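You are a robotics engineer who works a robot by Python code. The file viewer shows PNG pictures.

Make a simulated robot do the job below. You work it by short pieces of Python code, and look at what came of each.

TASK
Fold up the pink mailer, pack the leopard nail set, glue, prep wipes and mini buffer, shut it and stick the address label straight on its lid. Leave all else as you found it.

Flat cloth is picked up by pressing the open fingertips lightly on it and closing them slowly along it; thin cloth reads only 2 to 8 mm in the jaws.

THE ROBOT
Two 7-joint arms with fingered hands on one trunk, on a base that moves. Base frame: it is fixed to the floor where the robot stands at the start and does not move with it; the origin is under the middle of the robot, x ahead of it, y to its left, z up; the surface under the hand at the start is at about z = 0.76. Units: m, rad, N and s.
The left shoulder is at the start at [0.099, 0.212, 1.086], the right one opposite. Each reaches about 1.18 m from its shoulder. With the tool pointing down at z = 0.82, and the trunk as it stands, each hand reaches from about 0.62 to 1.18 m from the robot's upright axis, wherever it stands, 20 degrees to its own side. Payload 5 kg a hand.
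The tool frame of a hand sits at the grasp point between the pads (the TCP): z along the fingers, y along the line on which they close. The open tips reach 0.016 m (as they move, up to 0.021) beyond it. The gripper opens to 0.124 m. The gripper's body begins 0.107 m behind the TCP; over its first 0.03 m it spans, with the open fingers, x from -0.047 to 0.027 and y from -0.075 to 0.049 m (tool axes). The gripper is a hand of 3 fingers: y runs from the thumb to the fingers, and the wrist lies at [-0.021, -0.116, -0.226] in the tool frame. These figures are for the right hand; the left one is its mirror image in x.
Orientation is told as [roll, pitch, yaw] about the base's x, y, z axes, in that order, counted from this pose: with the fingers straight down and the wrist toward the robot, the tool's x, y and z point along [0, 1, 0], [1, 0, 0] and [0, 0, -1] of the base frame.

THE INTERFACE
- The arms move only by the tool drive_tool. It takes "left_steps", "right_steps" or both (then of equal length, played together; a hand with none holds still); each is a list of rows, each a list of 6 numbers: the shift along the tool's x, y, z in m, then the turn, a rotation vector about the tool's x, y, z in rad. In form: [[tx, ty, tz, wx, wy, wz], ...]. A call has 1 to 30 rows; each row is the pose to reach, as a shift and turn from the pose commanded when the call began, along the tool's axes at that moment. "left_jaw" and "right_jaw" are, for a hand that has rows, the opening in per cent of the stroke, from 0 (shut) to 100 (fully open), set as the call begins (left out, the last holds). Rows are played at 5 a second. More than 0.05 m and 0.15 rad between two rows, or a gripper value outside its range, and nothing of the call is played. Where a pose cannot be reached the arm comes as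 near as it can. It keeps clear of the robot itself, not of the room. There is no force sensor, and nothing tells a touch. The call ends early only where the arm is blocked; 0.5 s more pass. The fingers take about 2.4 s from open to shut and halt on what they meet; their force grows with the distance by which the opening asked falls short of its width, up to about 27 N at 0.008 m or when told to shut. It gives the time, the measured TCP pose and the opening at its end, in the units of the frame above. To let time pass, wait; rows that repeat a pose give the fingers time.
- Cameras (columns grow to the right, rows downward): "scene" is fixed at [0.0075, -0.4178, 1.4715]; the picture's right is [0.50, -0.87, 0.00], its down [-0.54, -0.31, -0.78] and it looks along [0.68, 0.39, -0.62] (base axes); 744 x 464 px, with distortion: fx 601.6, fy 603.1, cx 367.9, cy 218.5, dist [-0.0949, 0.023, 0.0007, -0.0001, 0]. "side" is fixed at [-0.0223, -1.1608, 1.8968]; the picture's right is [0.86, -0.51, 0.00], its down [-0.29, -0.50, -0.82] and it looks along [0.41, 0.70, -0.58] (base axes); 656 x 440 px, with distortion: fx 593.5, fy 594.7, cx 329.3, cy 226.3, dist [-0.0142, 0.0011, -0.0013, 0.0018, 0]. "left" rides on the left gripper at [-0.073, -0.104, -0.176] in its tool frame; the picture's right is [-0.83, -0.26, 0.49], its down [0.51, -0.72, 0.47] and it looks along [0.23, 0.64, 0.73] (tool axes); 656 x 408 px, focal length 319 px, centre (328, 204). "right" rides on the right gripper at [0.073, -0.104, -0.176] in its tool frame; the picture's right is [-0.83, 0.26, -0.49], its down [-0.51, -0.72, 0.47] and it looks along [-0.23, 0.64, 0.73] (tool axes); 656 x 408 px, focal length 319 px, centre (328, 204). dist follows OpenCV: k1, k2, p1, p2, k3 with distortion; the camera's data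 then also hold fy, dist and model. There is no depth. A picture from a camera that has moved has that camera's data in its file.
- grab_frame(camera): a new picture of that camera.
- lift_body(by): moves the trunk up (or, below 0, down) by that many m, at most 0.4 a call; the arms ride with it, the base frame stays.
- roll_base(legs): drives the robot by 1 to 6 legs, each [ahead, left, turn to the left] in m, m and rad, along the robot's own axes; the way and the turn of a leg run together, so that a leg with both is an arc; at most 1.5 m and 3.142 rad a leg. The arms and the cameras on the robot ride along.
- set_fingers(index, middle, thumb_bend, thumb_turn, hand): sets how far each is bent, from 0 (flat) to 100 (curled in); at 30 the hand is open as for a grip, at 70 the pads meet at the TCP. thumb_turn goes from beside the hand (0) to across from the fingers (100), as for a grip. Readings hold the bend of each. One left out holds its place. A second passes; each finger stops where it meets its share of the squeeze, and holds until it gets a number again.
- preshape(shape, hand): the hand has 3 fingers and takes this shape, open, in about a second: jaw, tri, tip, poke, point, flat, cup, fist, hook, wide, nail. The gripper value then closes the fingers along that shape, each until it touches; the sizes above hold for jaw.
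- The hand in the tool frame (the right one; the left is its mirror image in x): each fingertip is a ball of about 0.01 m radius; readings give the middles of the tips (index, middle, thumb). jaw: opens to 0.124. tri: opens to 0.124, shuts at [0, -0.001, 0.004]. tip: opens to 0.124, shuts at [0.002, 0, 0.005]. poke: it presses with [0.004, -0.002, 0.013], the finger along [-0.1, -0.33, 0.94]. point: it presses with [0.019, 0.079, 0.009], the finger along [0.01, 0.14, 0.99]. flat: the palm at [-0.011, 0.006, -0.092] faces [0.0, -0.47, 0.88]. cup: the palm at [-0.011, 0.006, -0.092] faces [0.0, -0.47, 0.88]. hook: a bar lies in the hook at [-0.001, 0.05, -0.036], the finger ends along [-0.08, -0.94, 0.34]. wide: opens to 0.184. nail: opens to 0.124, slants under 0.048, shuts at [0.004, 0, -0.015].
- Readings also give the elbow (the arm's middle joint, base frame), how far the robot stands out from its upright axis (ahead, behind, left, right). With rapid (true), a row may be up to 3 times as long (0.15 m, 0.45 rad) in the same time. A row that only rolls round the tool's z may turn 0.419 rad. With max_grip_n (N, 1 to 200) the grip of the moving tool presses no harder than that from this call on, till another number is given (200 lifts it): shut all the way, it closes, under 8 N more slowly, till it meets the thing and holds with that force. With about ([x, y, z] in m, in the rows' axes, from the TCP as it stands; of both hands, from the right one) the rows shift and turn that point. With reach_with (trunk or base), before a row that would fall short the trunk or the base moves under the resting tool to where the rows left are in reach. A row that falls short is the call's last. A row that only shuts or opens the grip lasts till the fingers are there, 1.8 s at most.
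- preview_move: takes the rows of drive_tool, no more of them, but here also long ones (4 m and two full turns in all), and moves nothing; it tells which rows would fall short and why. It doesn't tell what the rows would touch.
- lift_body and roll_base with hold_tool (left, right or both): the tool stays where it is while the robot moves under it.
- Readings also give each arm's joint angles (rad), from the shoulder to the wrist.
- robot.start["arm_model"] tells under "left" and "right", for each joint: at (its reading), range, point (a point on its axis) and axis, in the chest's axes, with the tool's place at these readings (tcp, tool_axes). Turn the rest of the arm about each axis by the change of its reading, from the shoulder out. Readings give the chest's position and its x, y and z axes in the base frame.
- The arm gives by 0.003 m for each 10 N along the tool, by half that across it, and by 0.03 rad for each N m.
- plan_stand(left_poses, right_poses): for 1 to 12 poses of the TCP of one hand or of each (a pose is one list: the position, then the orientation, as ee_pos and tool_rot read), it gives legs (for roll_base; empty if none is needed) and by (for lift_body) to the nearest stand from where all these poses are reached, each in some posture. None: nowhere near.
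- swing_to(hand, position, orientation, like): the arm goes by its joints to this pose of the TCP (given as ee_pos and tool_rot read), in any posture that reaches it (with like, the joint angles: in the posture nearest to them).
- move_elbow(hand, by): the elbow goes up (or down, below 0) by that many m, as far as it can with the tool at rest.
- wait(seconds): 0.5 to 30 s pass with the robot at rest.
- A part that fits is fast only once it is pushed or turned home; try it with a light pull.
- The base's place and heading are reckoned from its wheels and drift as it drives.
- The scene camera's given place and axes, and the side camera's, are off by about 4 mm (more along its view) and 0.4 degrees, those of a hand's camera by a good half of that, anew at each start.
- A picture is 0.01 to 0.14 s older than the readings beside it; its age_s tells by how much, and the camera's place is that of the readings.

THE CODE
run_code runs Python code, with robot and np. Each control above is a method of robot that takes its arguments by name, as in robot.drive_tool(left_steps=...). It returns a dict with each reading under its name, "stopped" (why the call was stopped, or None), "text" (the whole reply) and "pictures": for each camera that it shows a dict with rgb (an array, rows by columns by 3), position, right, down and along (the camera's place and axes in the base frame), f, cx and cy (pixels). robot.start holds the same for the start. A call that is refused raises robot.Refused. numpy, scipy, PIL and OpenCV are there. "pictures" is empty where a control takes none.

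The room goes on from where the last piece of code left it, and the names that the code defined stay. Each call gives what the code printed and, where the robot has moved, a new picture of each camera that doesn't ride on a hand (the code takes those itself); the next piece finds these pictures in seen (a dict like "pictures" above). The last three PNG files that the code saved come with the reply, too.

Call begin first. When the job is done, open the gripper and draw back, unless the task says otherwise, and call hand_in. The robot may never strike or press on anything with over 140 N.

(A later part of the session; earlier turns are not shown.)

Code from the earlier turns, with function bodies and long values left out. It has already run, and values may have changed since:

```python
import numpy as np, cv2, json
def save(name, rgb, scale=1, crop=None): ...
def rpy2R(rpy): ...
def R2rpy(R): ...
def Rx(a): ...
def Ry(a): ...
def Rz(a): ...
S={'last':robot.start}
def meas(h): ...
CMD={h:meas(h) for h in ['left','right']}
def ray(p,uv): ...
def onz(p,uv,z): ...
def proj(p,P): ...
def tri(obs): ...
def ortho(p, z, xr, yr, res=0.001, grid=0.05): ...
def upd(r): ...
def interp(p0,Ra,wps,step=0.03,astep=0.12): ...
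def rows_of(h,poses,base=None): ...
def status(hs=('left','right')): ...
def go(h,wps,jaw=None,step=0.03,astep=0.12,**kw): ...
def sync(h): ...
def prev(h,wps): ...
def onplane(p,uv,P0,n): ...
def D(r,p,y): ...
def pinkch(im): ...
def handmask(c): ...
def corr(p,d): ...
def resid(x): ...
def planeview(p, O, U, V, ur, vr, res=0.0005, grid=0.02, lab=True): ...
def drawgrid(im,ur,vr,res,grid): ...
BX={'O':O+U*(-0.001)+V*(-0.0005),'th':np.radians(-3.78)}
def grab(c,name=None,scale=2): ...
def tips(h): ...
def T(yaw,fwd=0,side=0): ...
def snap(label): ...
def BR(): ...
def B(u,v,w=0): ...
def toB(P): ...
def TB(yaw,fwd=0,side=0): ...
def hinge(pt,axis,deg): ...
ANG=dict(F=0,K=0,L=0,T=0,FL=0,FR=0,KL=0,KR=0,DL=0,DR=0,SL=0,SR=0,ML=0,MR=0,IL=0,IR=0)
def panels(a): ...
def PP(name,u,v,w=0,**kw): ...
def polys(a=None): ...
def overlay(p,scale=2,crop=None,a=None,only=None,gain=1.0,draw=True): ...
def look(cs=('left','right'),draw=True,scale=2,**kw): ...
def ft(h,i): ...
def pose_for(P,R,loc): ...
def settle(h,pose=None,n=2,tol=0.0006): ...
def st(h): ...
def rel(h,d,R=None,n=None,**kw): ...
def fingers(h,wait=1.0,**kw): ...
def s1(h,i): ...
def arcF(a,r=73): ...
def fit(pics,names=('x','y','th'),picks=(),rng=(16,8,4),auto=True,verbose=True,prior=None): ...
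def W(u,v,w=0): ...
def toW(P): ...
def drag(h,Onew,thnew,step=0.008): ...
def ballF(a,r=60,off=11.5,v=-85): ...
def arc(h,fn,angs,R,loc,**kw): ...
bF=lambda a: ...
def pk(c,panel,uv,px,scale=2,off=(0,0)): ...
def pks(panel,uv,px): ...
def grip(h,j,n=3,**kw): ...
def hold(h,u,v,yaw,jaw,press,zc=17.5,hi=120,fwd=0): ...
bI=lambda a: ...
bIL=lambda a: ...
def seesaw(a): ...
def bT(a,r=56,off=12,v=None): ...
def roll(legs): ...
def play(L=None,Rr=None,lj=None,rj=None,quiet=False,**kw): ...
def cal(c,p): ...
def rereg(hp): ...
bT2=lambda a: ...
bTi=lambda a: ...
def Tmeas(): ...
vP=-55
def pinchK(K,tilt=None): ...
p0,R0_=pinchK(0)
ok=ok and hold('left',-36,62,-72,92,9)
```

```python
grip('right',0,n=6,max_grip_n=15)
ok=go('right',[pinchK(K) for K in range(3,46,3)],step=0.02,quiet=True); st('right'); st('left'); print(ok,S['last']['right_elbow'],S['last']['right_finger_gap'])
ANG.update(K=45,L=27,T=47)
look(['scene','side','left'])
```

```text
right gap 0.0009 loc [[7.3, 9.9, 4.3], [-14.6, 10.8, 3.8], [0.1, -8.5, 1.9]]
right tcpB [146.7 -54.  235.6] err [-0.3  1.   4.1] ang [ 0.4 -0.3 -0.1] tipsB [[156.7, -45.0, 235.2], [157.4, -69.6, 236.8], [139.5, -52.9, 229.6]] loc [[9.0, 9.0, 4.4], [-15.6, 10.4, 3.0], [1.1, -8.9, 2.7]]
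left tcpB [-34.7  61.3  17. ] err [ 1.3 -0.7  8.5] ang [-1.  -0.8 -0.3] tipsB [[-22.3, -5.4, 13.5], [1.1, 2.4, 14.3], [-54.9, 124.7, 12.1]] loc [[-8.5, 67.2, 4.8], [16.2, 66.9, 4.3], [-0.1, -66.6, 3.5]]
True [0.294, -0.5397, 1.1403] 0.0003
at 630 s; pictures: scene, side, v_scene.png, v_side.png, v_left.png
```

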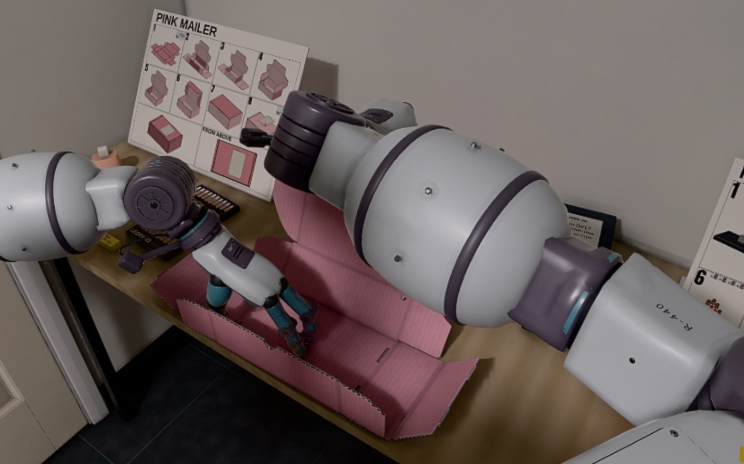

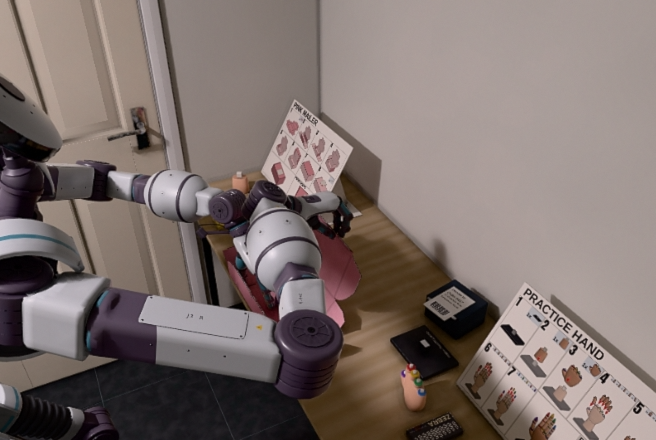

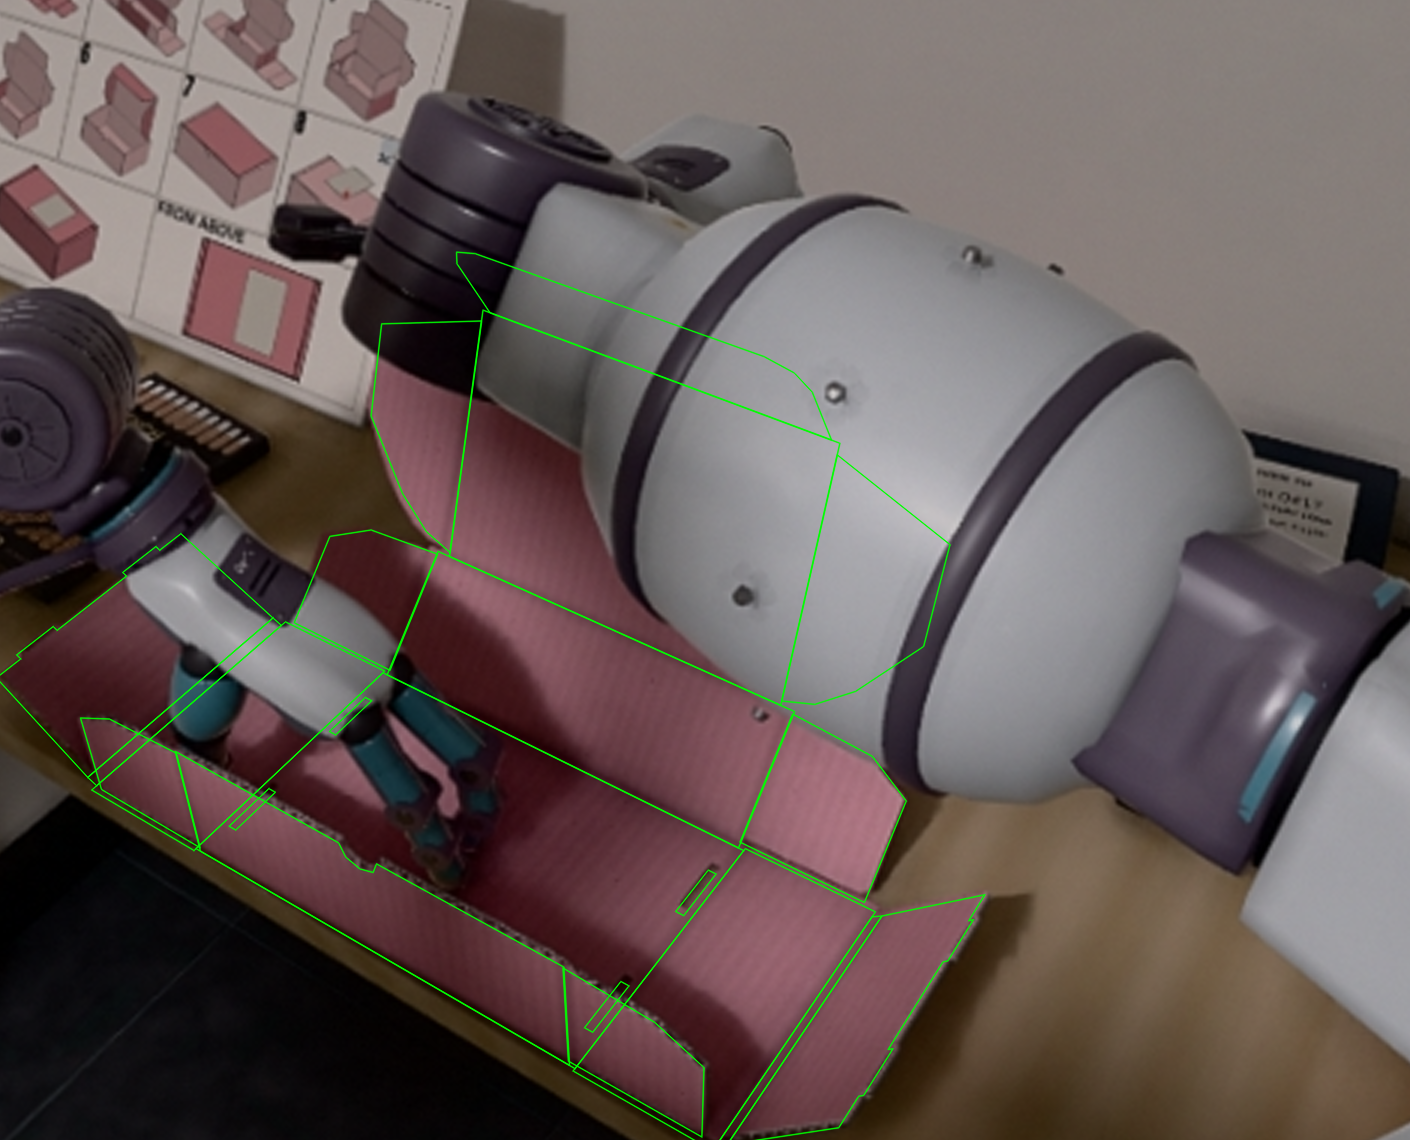

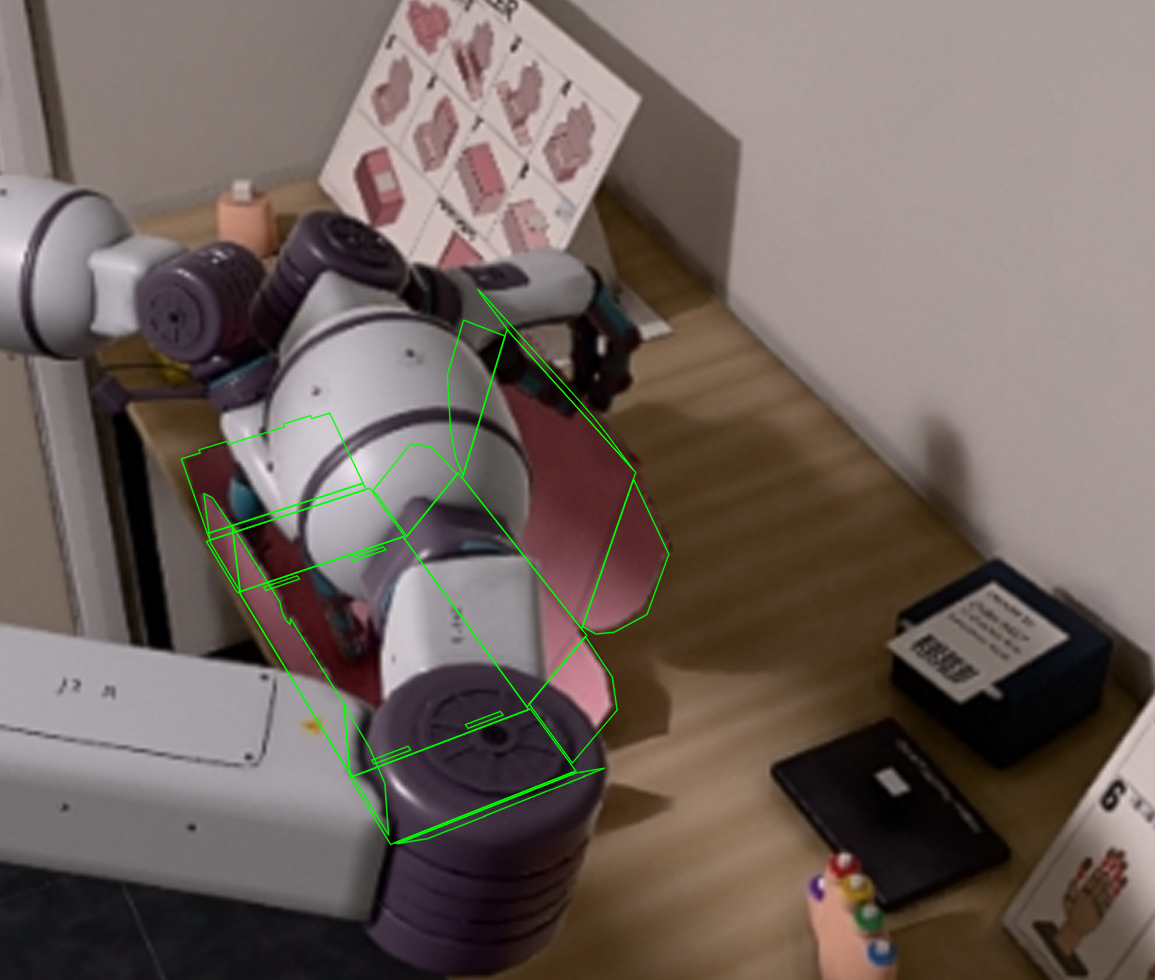

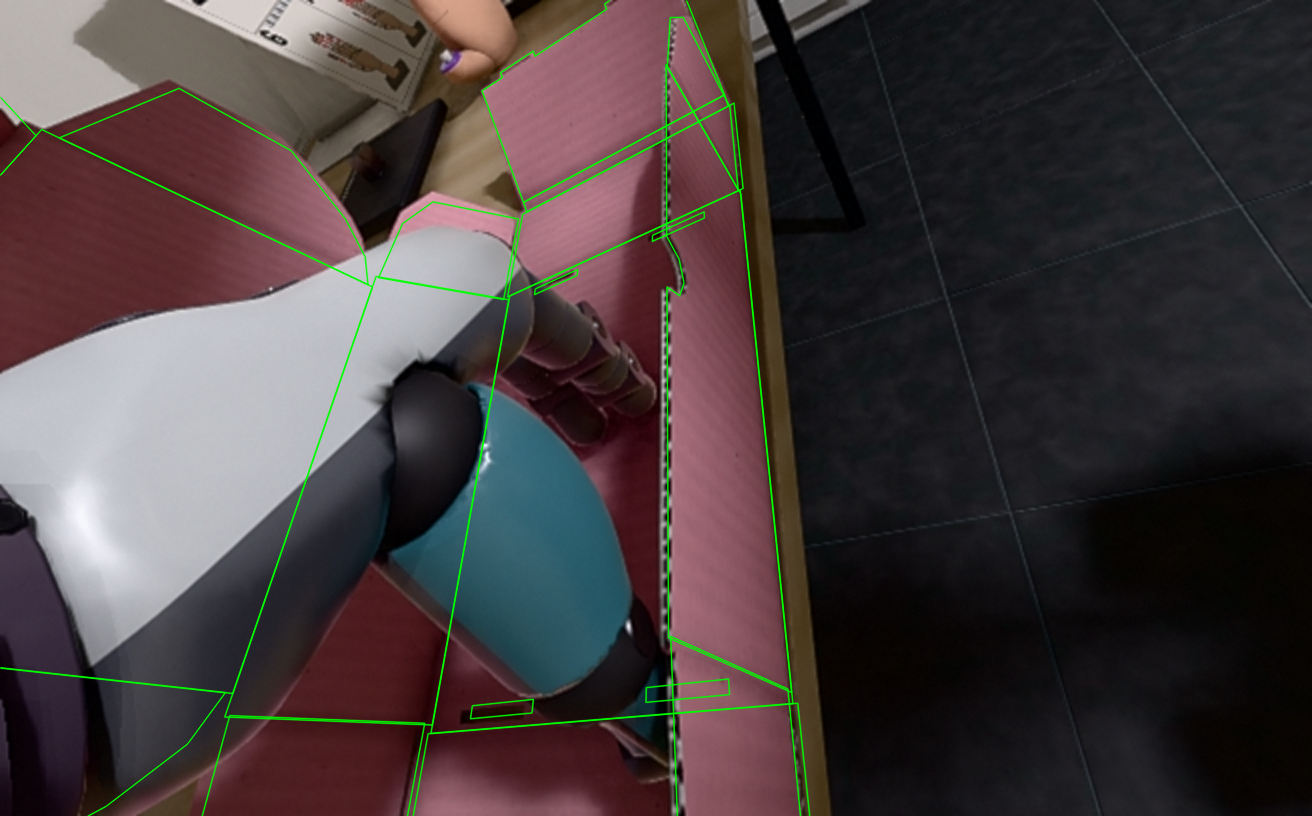

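```python
ok=go('right',[pinchK(K) for K in list(range(48,88,3))+[88]],step=0.02,quiet=True); st('right'); st('left'); print(ok,S['last']['right_elbow'],S['last']['right_finger_gap'])
ANG.update(K=88,L=27,T=47)
look(['scene','side','left'])
```

```text
right tcpB [-30.4 -53.8 222.1] err [-0.4  1.2  2.2] ang [ 0.4 -0.4  0.1] tipsB [[-21.4, -44.2, 227.5], [-21.7, -69.4, 228.4], [-32.7, -51.5, 213.2]] loc [[9.6, 9.7, 3.9], [-15.6, 10.4, 3.0], [2.2, -8.5, 3.6]]
left tcpB [-35.   61.3  17.2] err [ 1.  -0.7  8.7] ang [-1.  -0.8 -0.4] tipsB [[-22.7, -5.4, 13.7], [0.7, 2.4, 14.5], [-55.1, 124.7, 12.3]] loc [[-8.5, 67.2, 4.8], [16.2, 66.9, 4.3], [-0.1, -66.6, 3.5]]
True [0.2676, -0.5373, 1.0547] 0.0004
at 633 s; pictures: scene, side, v_scene.png, v_side.png, v_left.png
```

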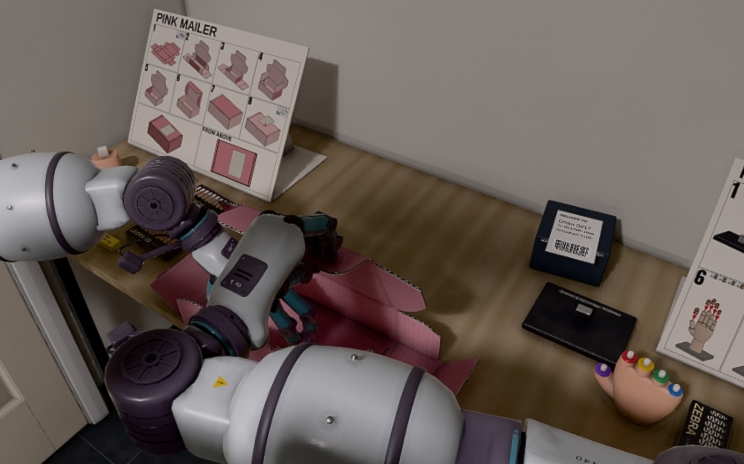

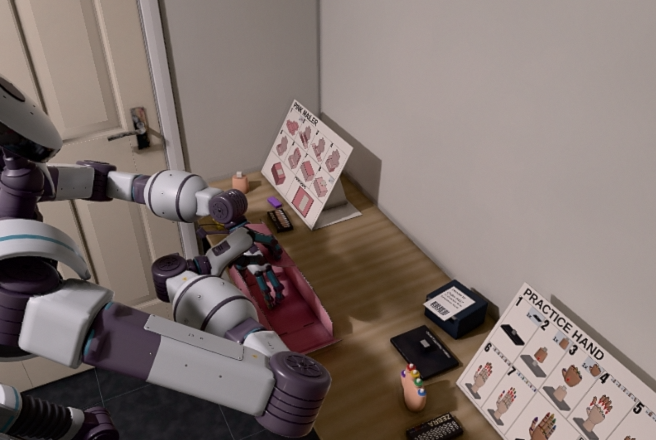

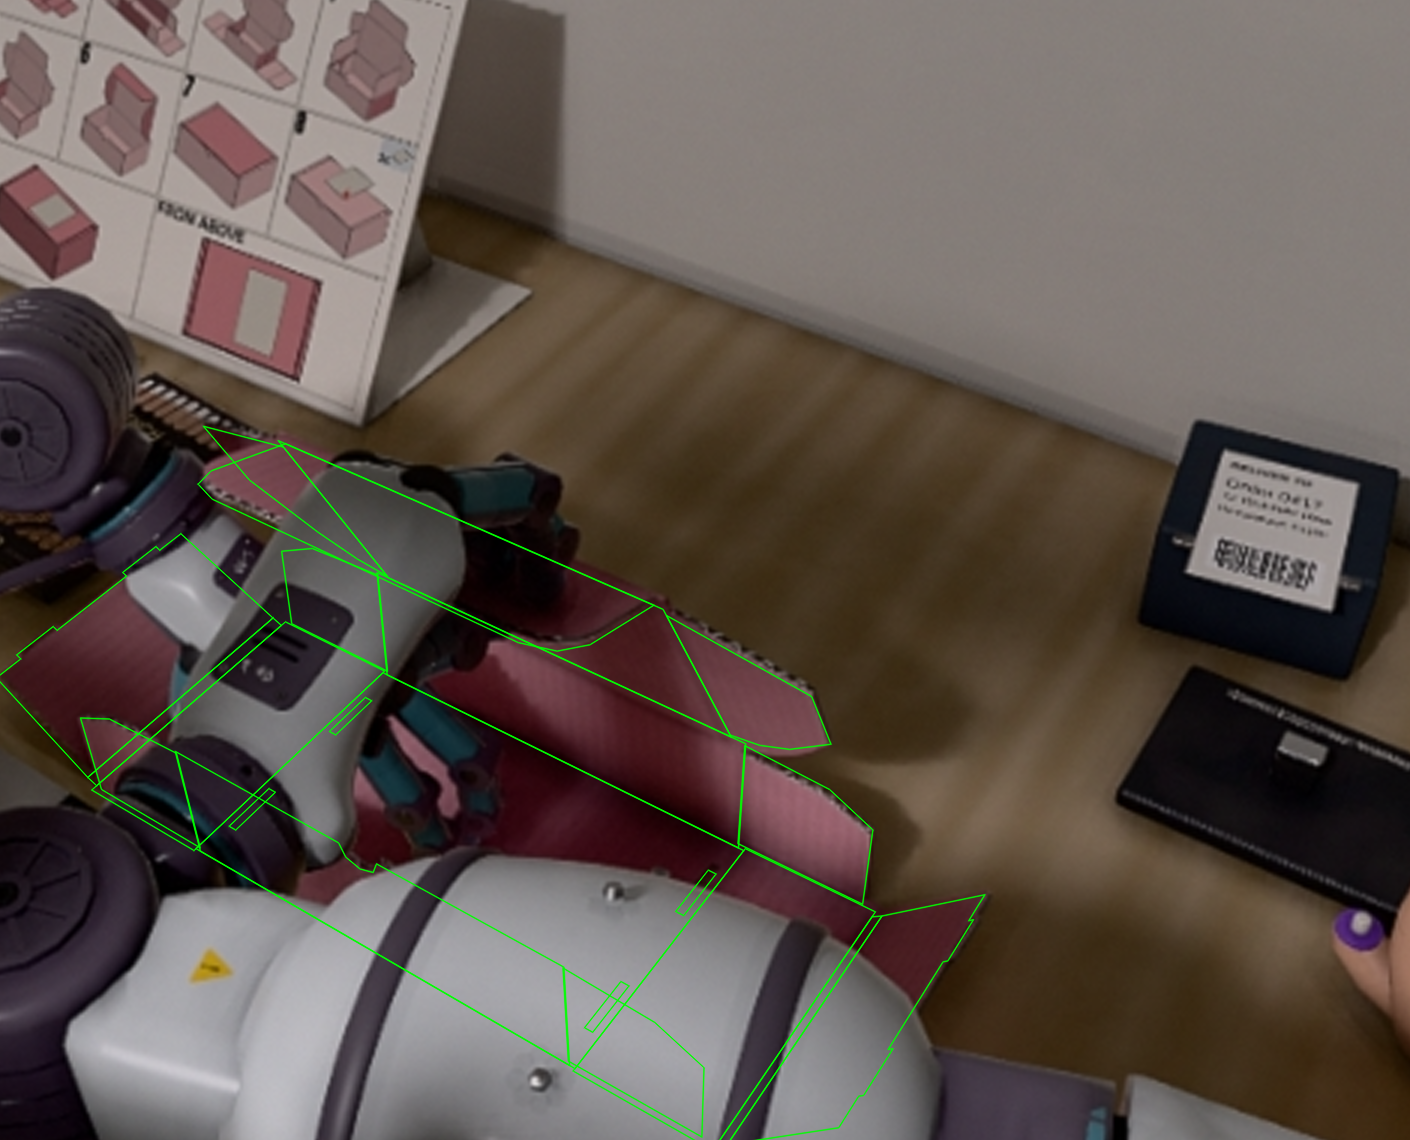

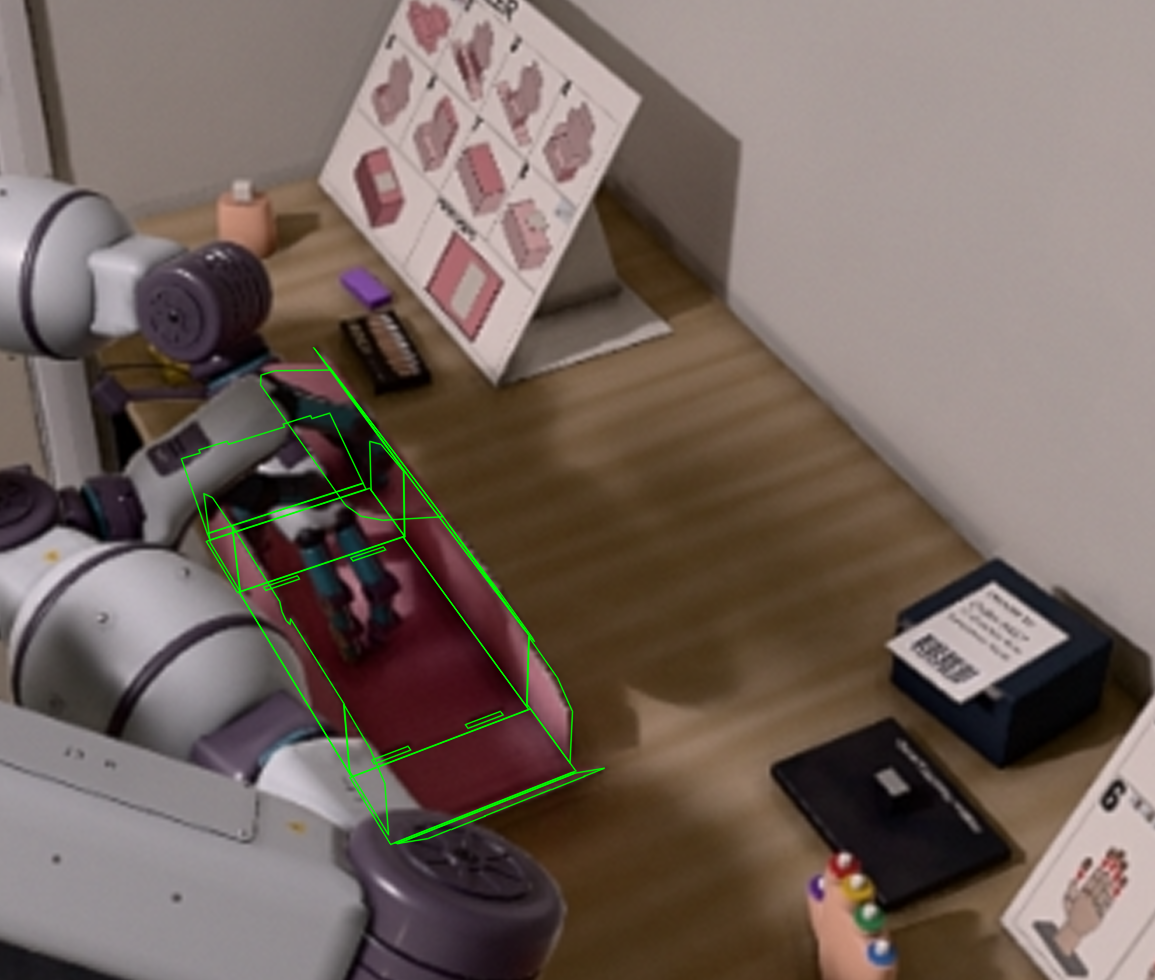

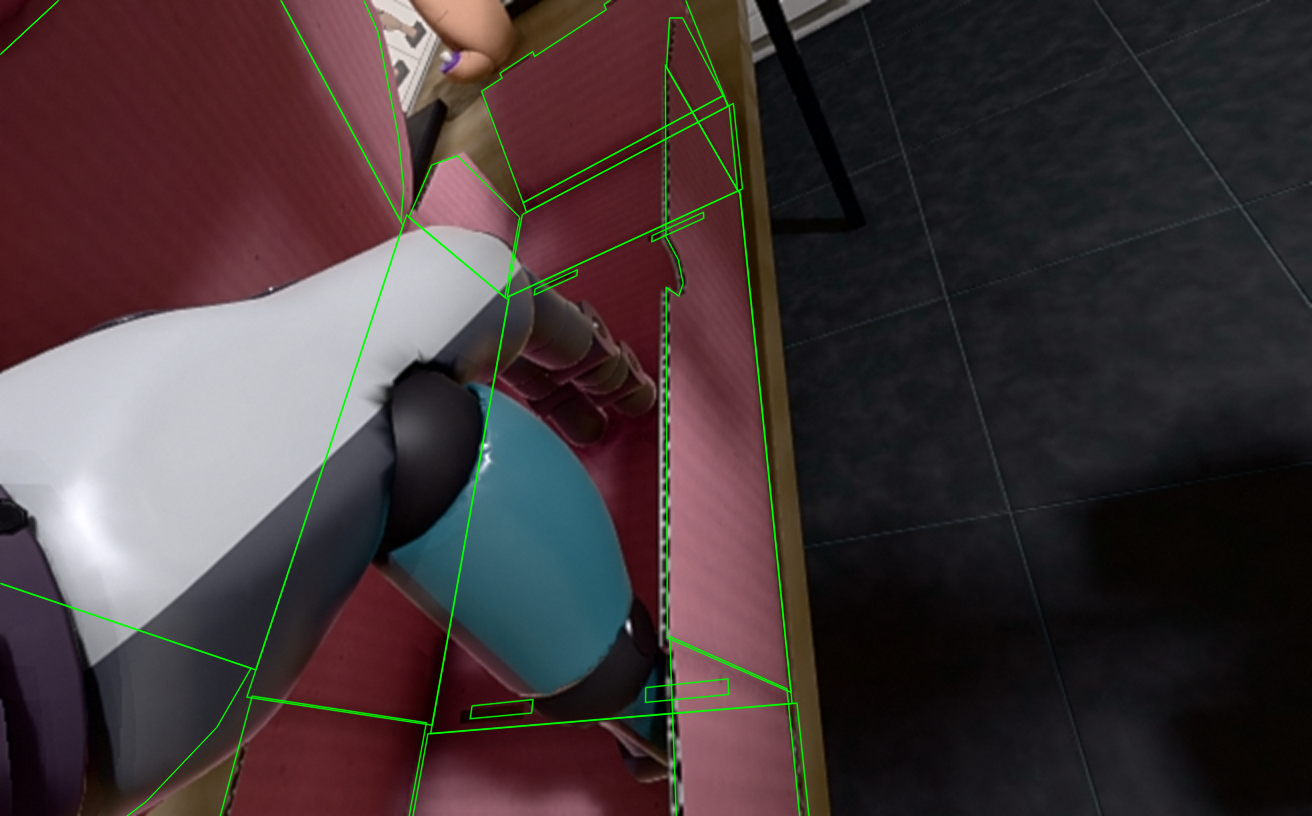

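```python
def pinchKL(K,L,Tt=45):
    P=PP('T',291+45,vP,0,K=K,L=L,T=Tt); return pose_for(P,TB(0,-26+(K+L)/115*78),[0,0,0.004])
ok=go('right',[pinchKL(88-24*t,27-19*t) for t in np.linspace(0.1,1,10)],step=0.02,quiet=True)
grip('right',45,n=6,max_grip_n=200)
p,R=CMD['right']
go('right',(p-R[:,2]*0.06,R),quiet=True)
go('right',[(B(100,-300,300),TB(40))],quiet=True); st('right'); st('left')
ANG.update(K=55,L=3,T=43)
pp=[grab(c,scale=0) for c in ('scene','right','left')]
fit(pp[:2],names=('K','L','T'))
look(['scene','side','right'])
```

```text
right gap 0.0559 loc [[8.1, 37.4, 5.0], [-15.8, 39.4, 5.3], [0.2, -39.0, 3.7]]
right tcpB [ 101.2 -302.6  303.3] err [ 1.2 -2.6  3.3] ang [ 0.1 -0.2  0.3] tipsB [[124.5, -272.2, 298.4], [141.5, -289.1, 298.2], [71.4, -327.6, 299.4]] loc [[8.1, 37.4, 5.0], [-15.8, 39.4, 5.3], [0.2, -39.0, 3.7]]
left tcpB [-34.5  61.2  17.1] err [ 1.5 -0.8  8.6] ang [-1.  -0.8 -0.4] tipsB [[-22.2, -5.5, 13.6], [0.8, 2.2, 13.9], [-54.6, 124.6, 12.2]] loc [[-8.5, 67.2, 4.8], [15.8, 66.8, 4.7], [-0.1, -66.6, 3.5]]
fit {'K': 51.8, 'L': 5.0, 'T': 46.6} n {'base': 28, 'F': 29, 'L': 4, 'T': 26, 'FL': 9, 'KL': 23, 'DL': 30, 'SL': 9, 'IL': 32, 'FR': 11, 'KR': 26, 'DR': 44, 'SR': 12, 'MR': 1, 'IR': 49} med 1.01 picks []
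at 642 s; pictures: scene, side, v_scene.png, v_side.png, v_right.png
```

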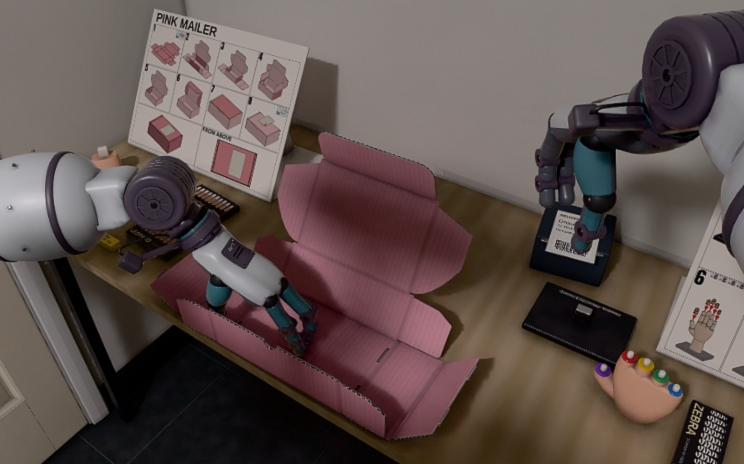

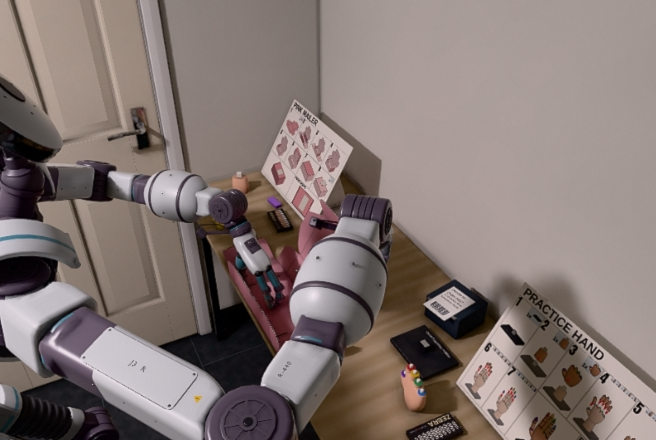

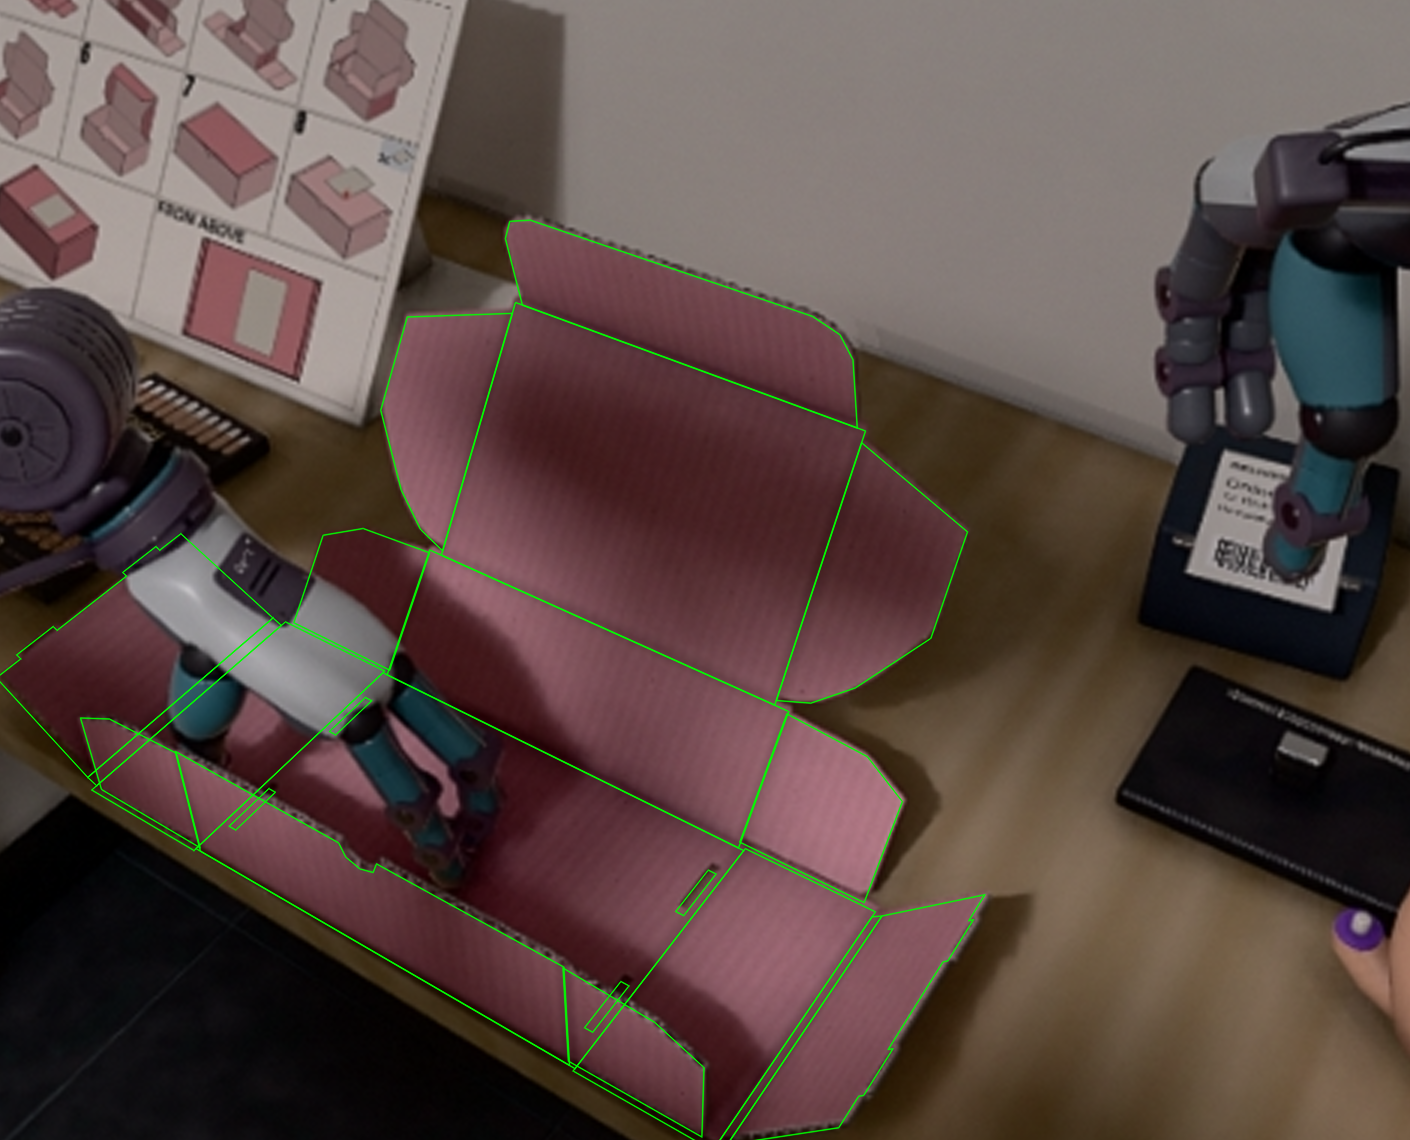

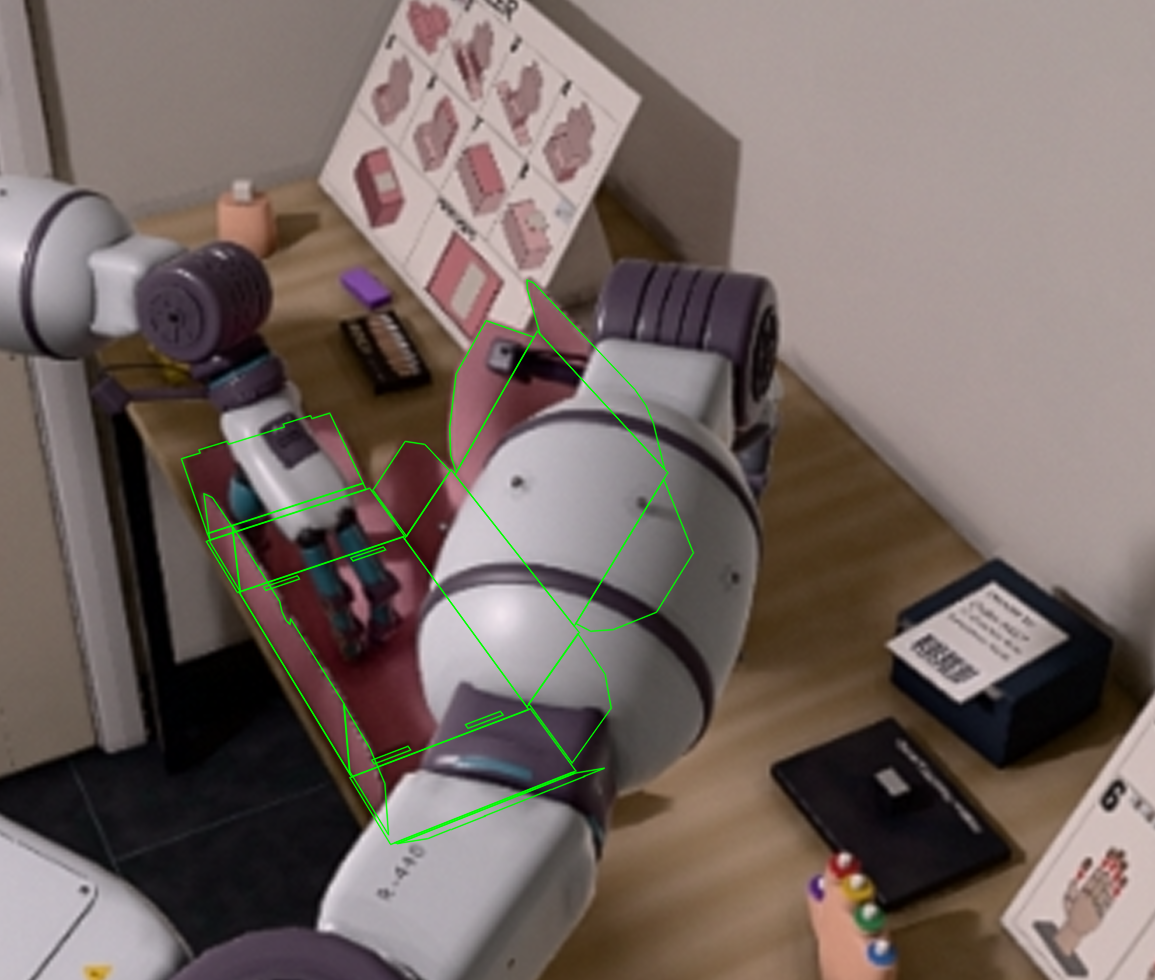

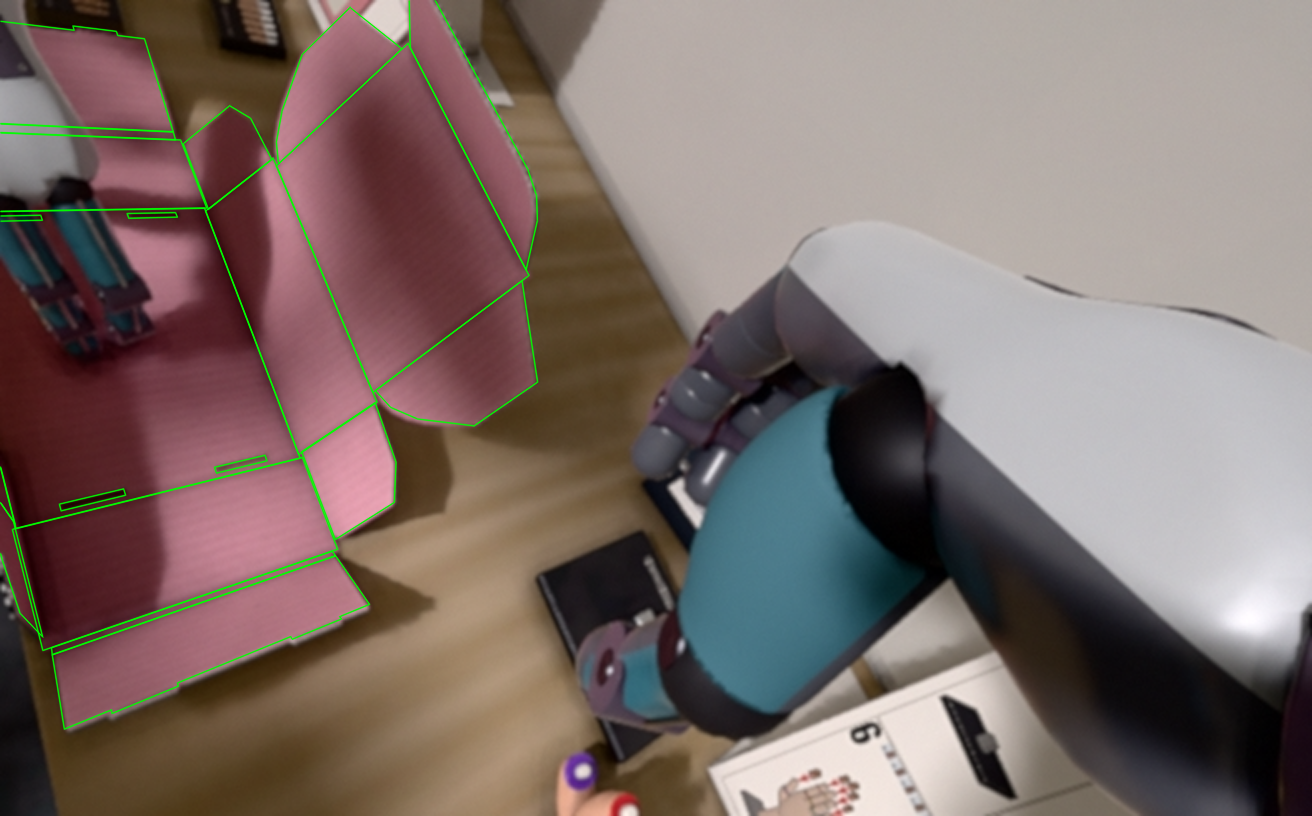

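```python
Rk=TB(90,0,25); locI=np.array([0.008,0.010,0.005])
fK=lambda K: PP('K',74+57,-50,-12.2,K=K)
wps=[(B(170,-280,200),Rk),(B(195,-235,65),Rk),(B(190,-60,50),Rk)]
print(prev('right',wps+[pose_for(fK(K),Rk,locI) for K in (60,90,112)]))
ok=go('right',wps[:2],jaw=0,quiet=True); st('right'); print(ok,S['last']['right_elbow'])
look(['scene','side','right'])
```

```text
every row is in reach
right fingertips at the last pose, as now bent (base frame): [[0.536, -0.064, 0.82], [0.558, -0.063, 0.81], [0.541, -0.14, 0.818]]
right tcpB [ 195.8 -234.7   66. ] err [0.8 0.3 1. ] ang [0.5 0.  0.2] tipsB [[185.7, -230.1, 65.6], [207.8, -232.5, 57.0], [195.5, -240.0, 63.8]] loc [[9.0, 4.6, 4.7], [-14.7, 2.1, 3.1], [-0.6, -5.4, 2.1]]
True [0.3348, -0.4497, 1.1006]
at 645 s; pictures: scene, side, v_scene.png, v_side.png, v_right.png
```

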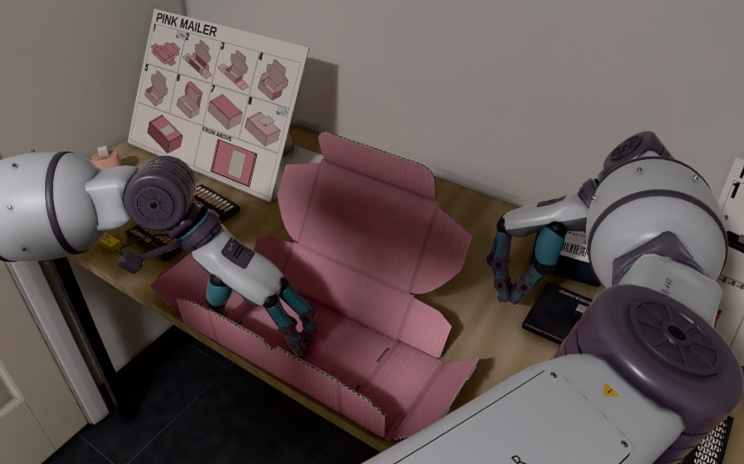

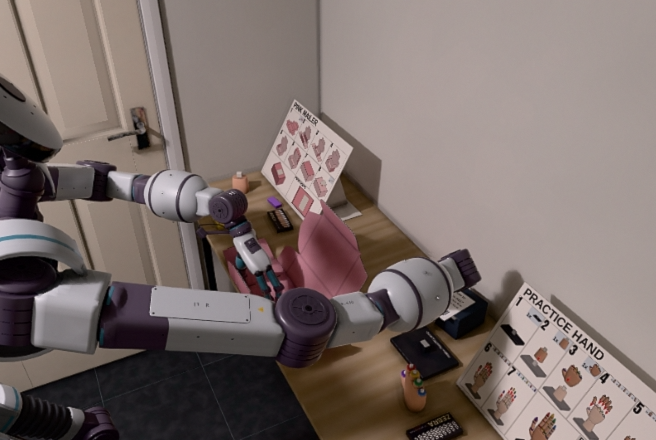

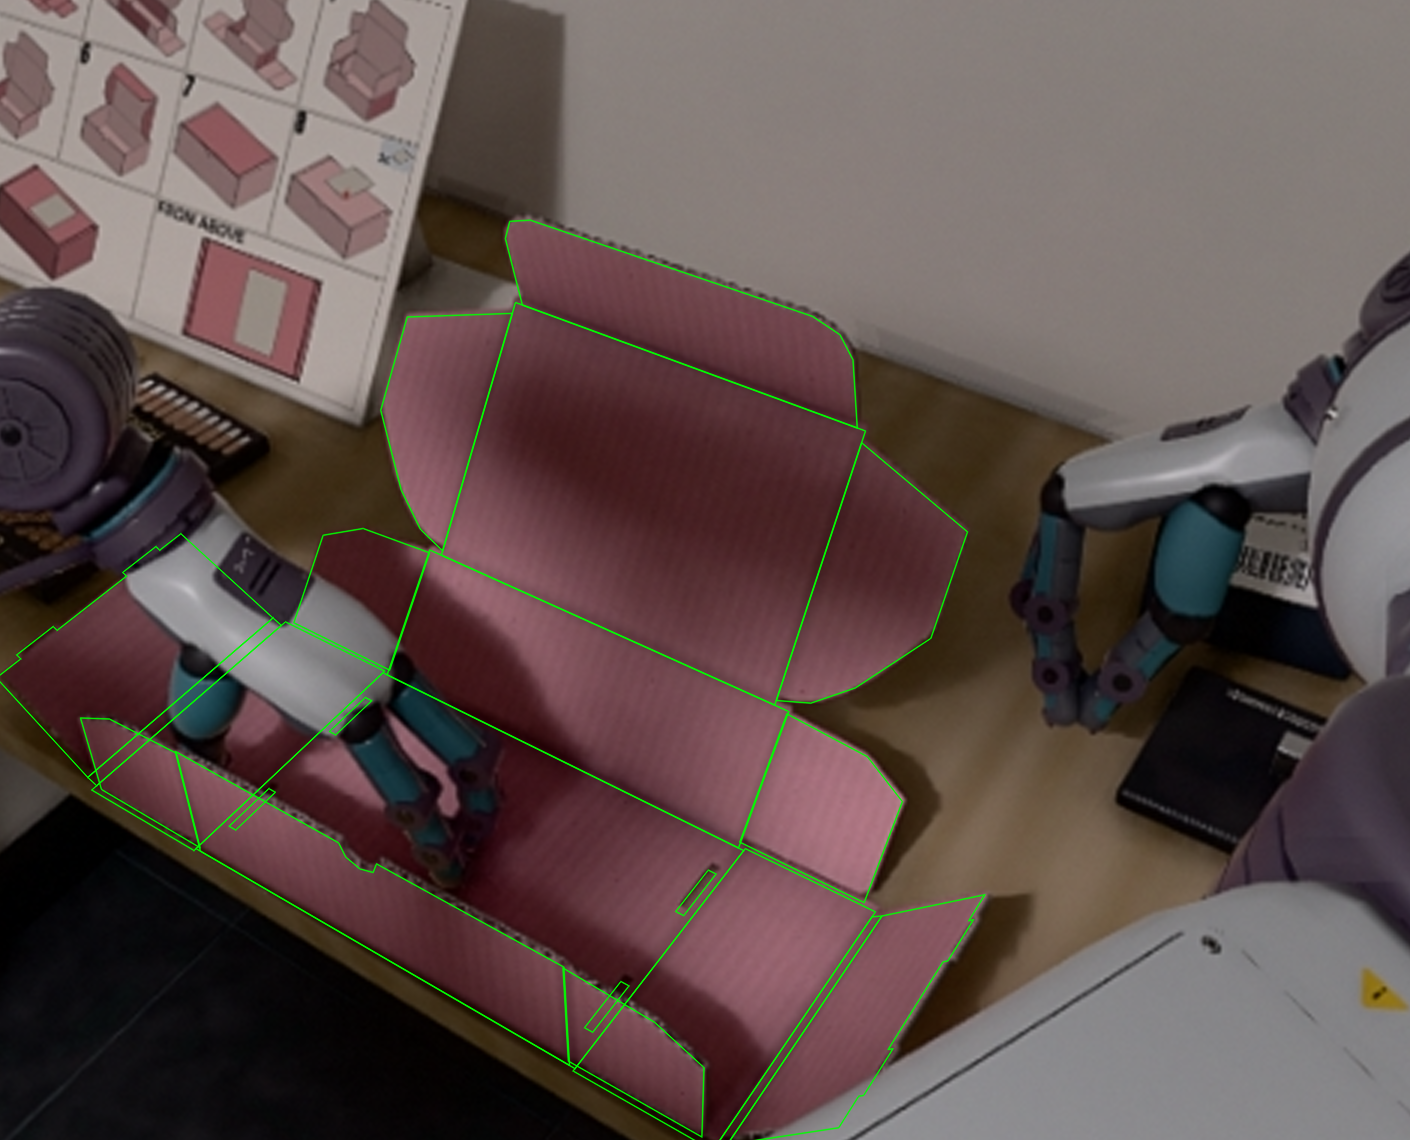

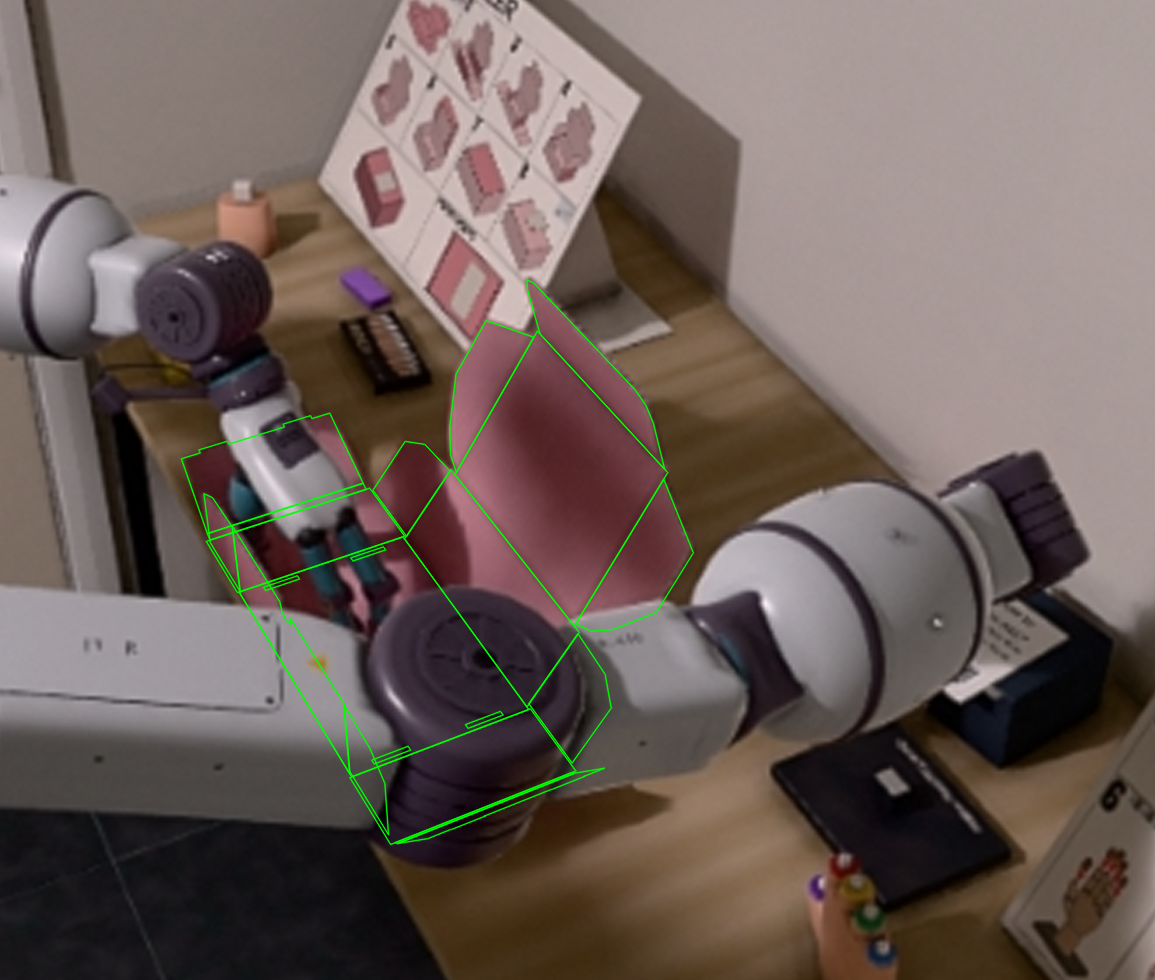

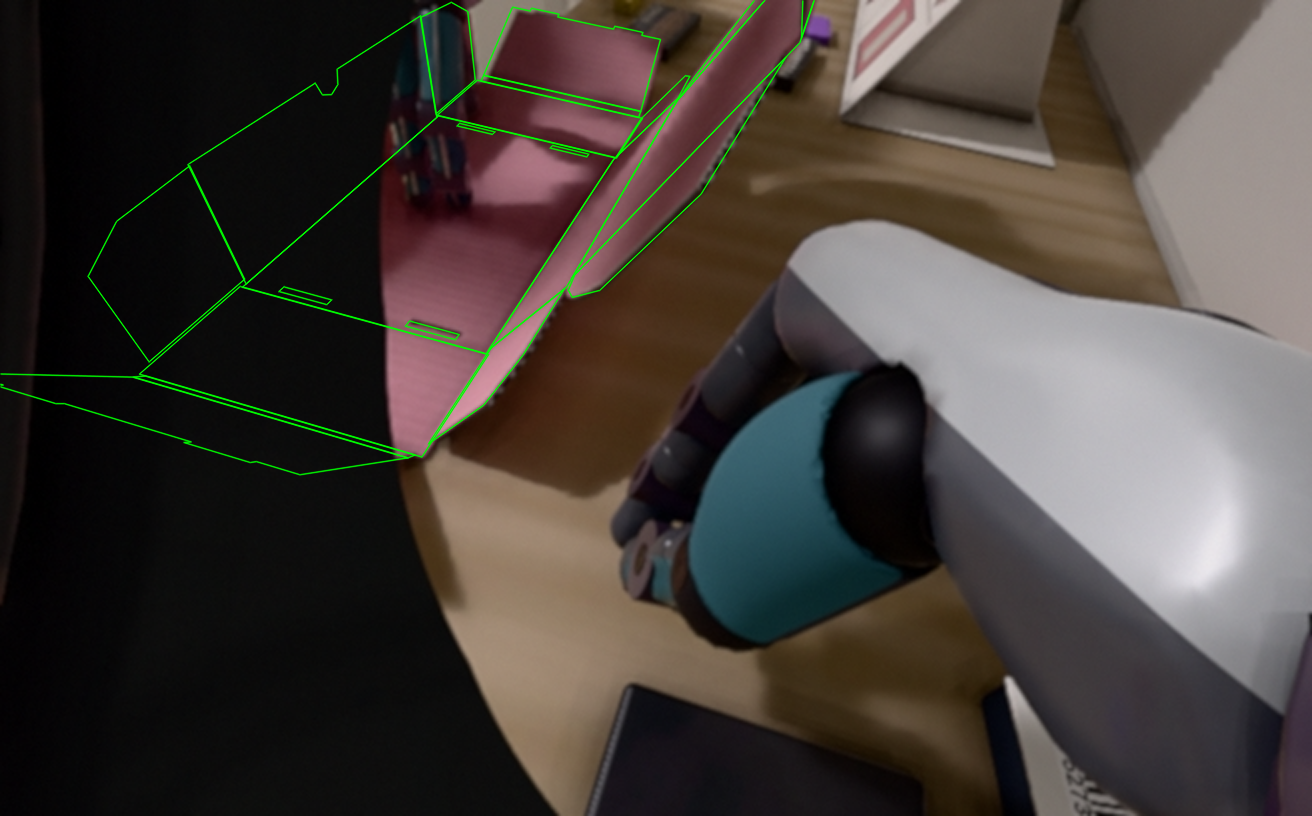

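```python
def wristp(h):
    p,R=meas(h); return p+R@np.array([-0.021 if h=='right' else 0.021,-0.116,-0.226])
def clr(h):
    a=np.array(S['last'][h+'_elbow']); b=wristp(h); best=(9,None)
    for k,Q in polys().items():
        for i in range(len(Q)):
            X=Q[i]+(Q[(i+1)%len(Q)]-Q[i])*np.linspace(0,1,6)[:,None]
            t=np.clip((X-a)@(b-a)/((b-a)@(b-a)),0,1); d=np.linalg.norm(X-(a+t[:,None]*(b-a)),axis=1)
            if d.min()<best[0]: best=(d.min(),k,round(float(t[d.argmin()]),2))
    print(h,'forearm axis to card',round(best[0]*1000),best[1:], 'elbowB',toB(a).round(0),'wristB',toB(b).round(0))
locI=np.array([0.009,0.0046,0.0047])
ok=go('right',(B(190,-70,50),Rk),quiet=True); clr('right')
ok=ok and go('right',[pose_for(fK(K),Rk,locI) for K in range(60,96,5)],step=0.012,quiet=True)
ANG.update(K=95); st('right'); st('left'); clr('right')
look(['scene','side','right'])
```

```text
right forearm axis to card 124 ('DR', 0.79) elbowB [-103. -332.  327.] wristB [ 306. -188.  245.]
right tcpB [ 95.9 -55.4  59.7] err [ 4.5 -0.8  1.4] ang [ 0.2 -0.3  0. ] tipsB [[82.6, -52.0, 60.8], [108.1, -52.4, 49.5], [97.0, -56.9, 58.0]] loc [[12.5, 3.4, 4.6], [-15.4, 2.9, 4.1], [-1.7, -1.5, 1.1]]
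left tcpB [-33.4  60.5  16.5] err [ 2.6 -1.5  8. ] ang [-1.2 -0.9 -0.6] tipsB [[-21.3, -6.3, 13.3], [0.9, 0.9, 12.6], [-54.5, 122.9, 11.8]] loc [[-8.5, 67.2, 4.8], [14.9, 67.0, 5.7], [-1.4, -66.0, 3.0]]
right forearm axis to card 131 ('DR', 0.73) elbowB [-138. -439.  308.] wristB [ 210. -172.  256.]
at 653 s; pictures: scene, side, v_scene.png, v_side.png, v_right.png
```

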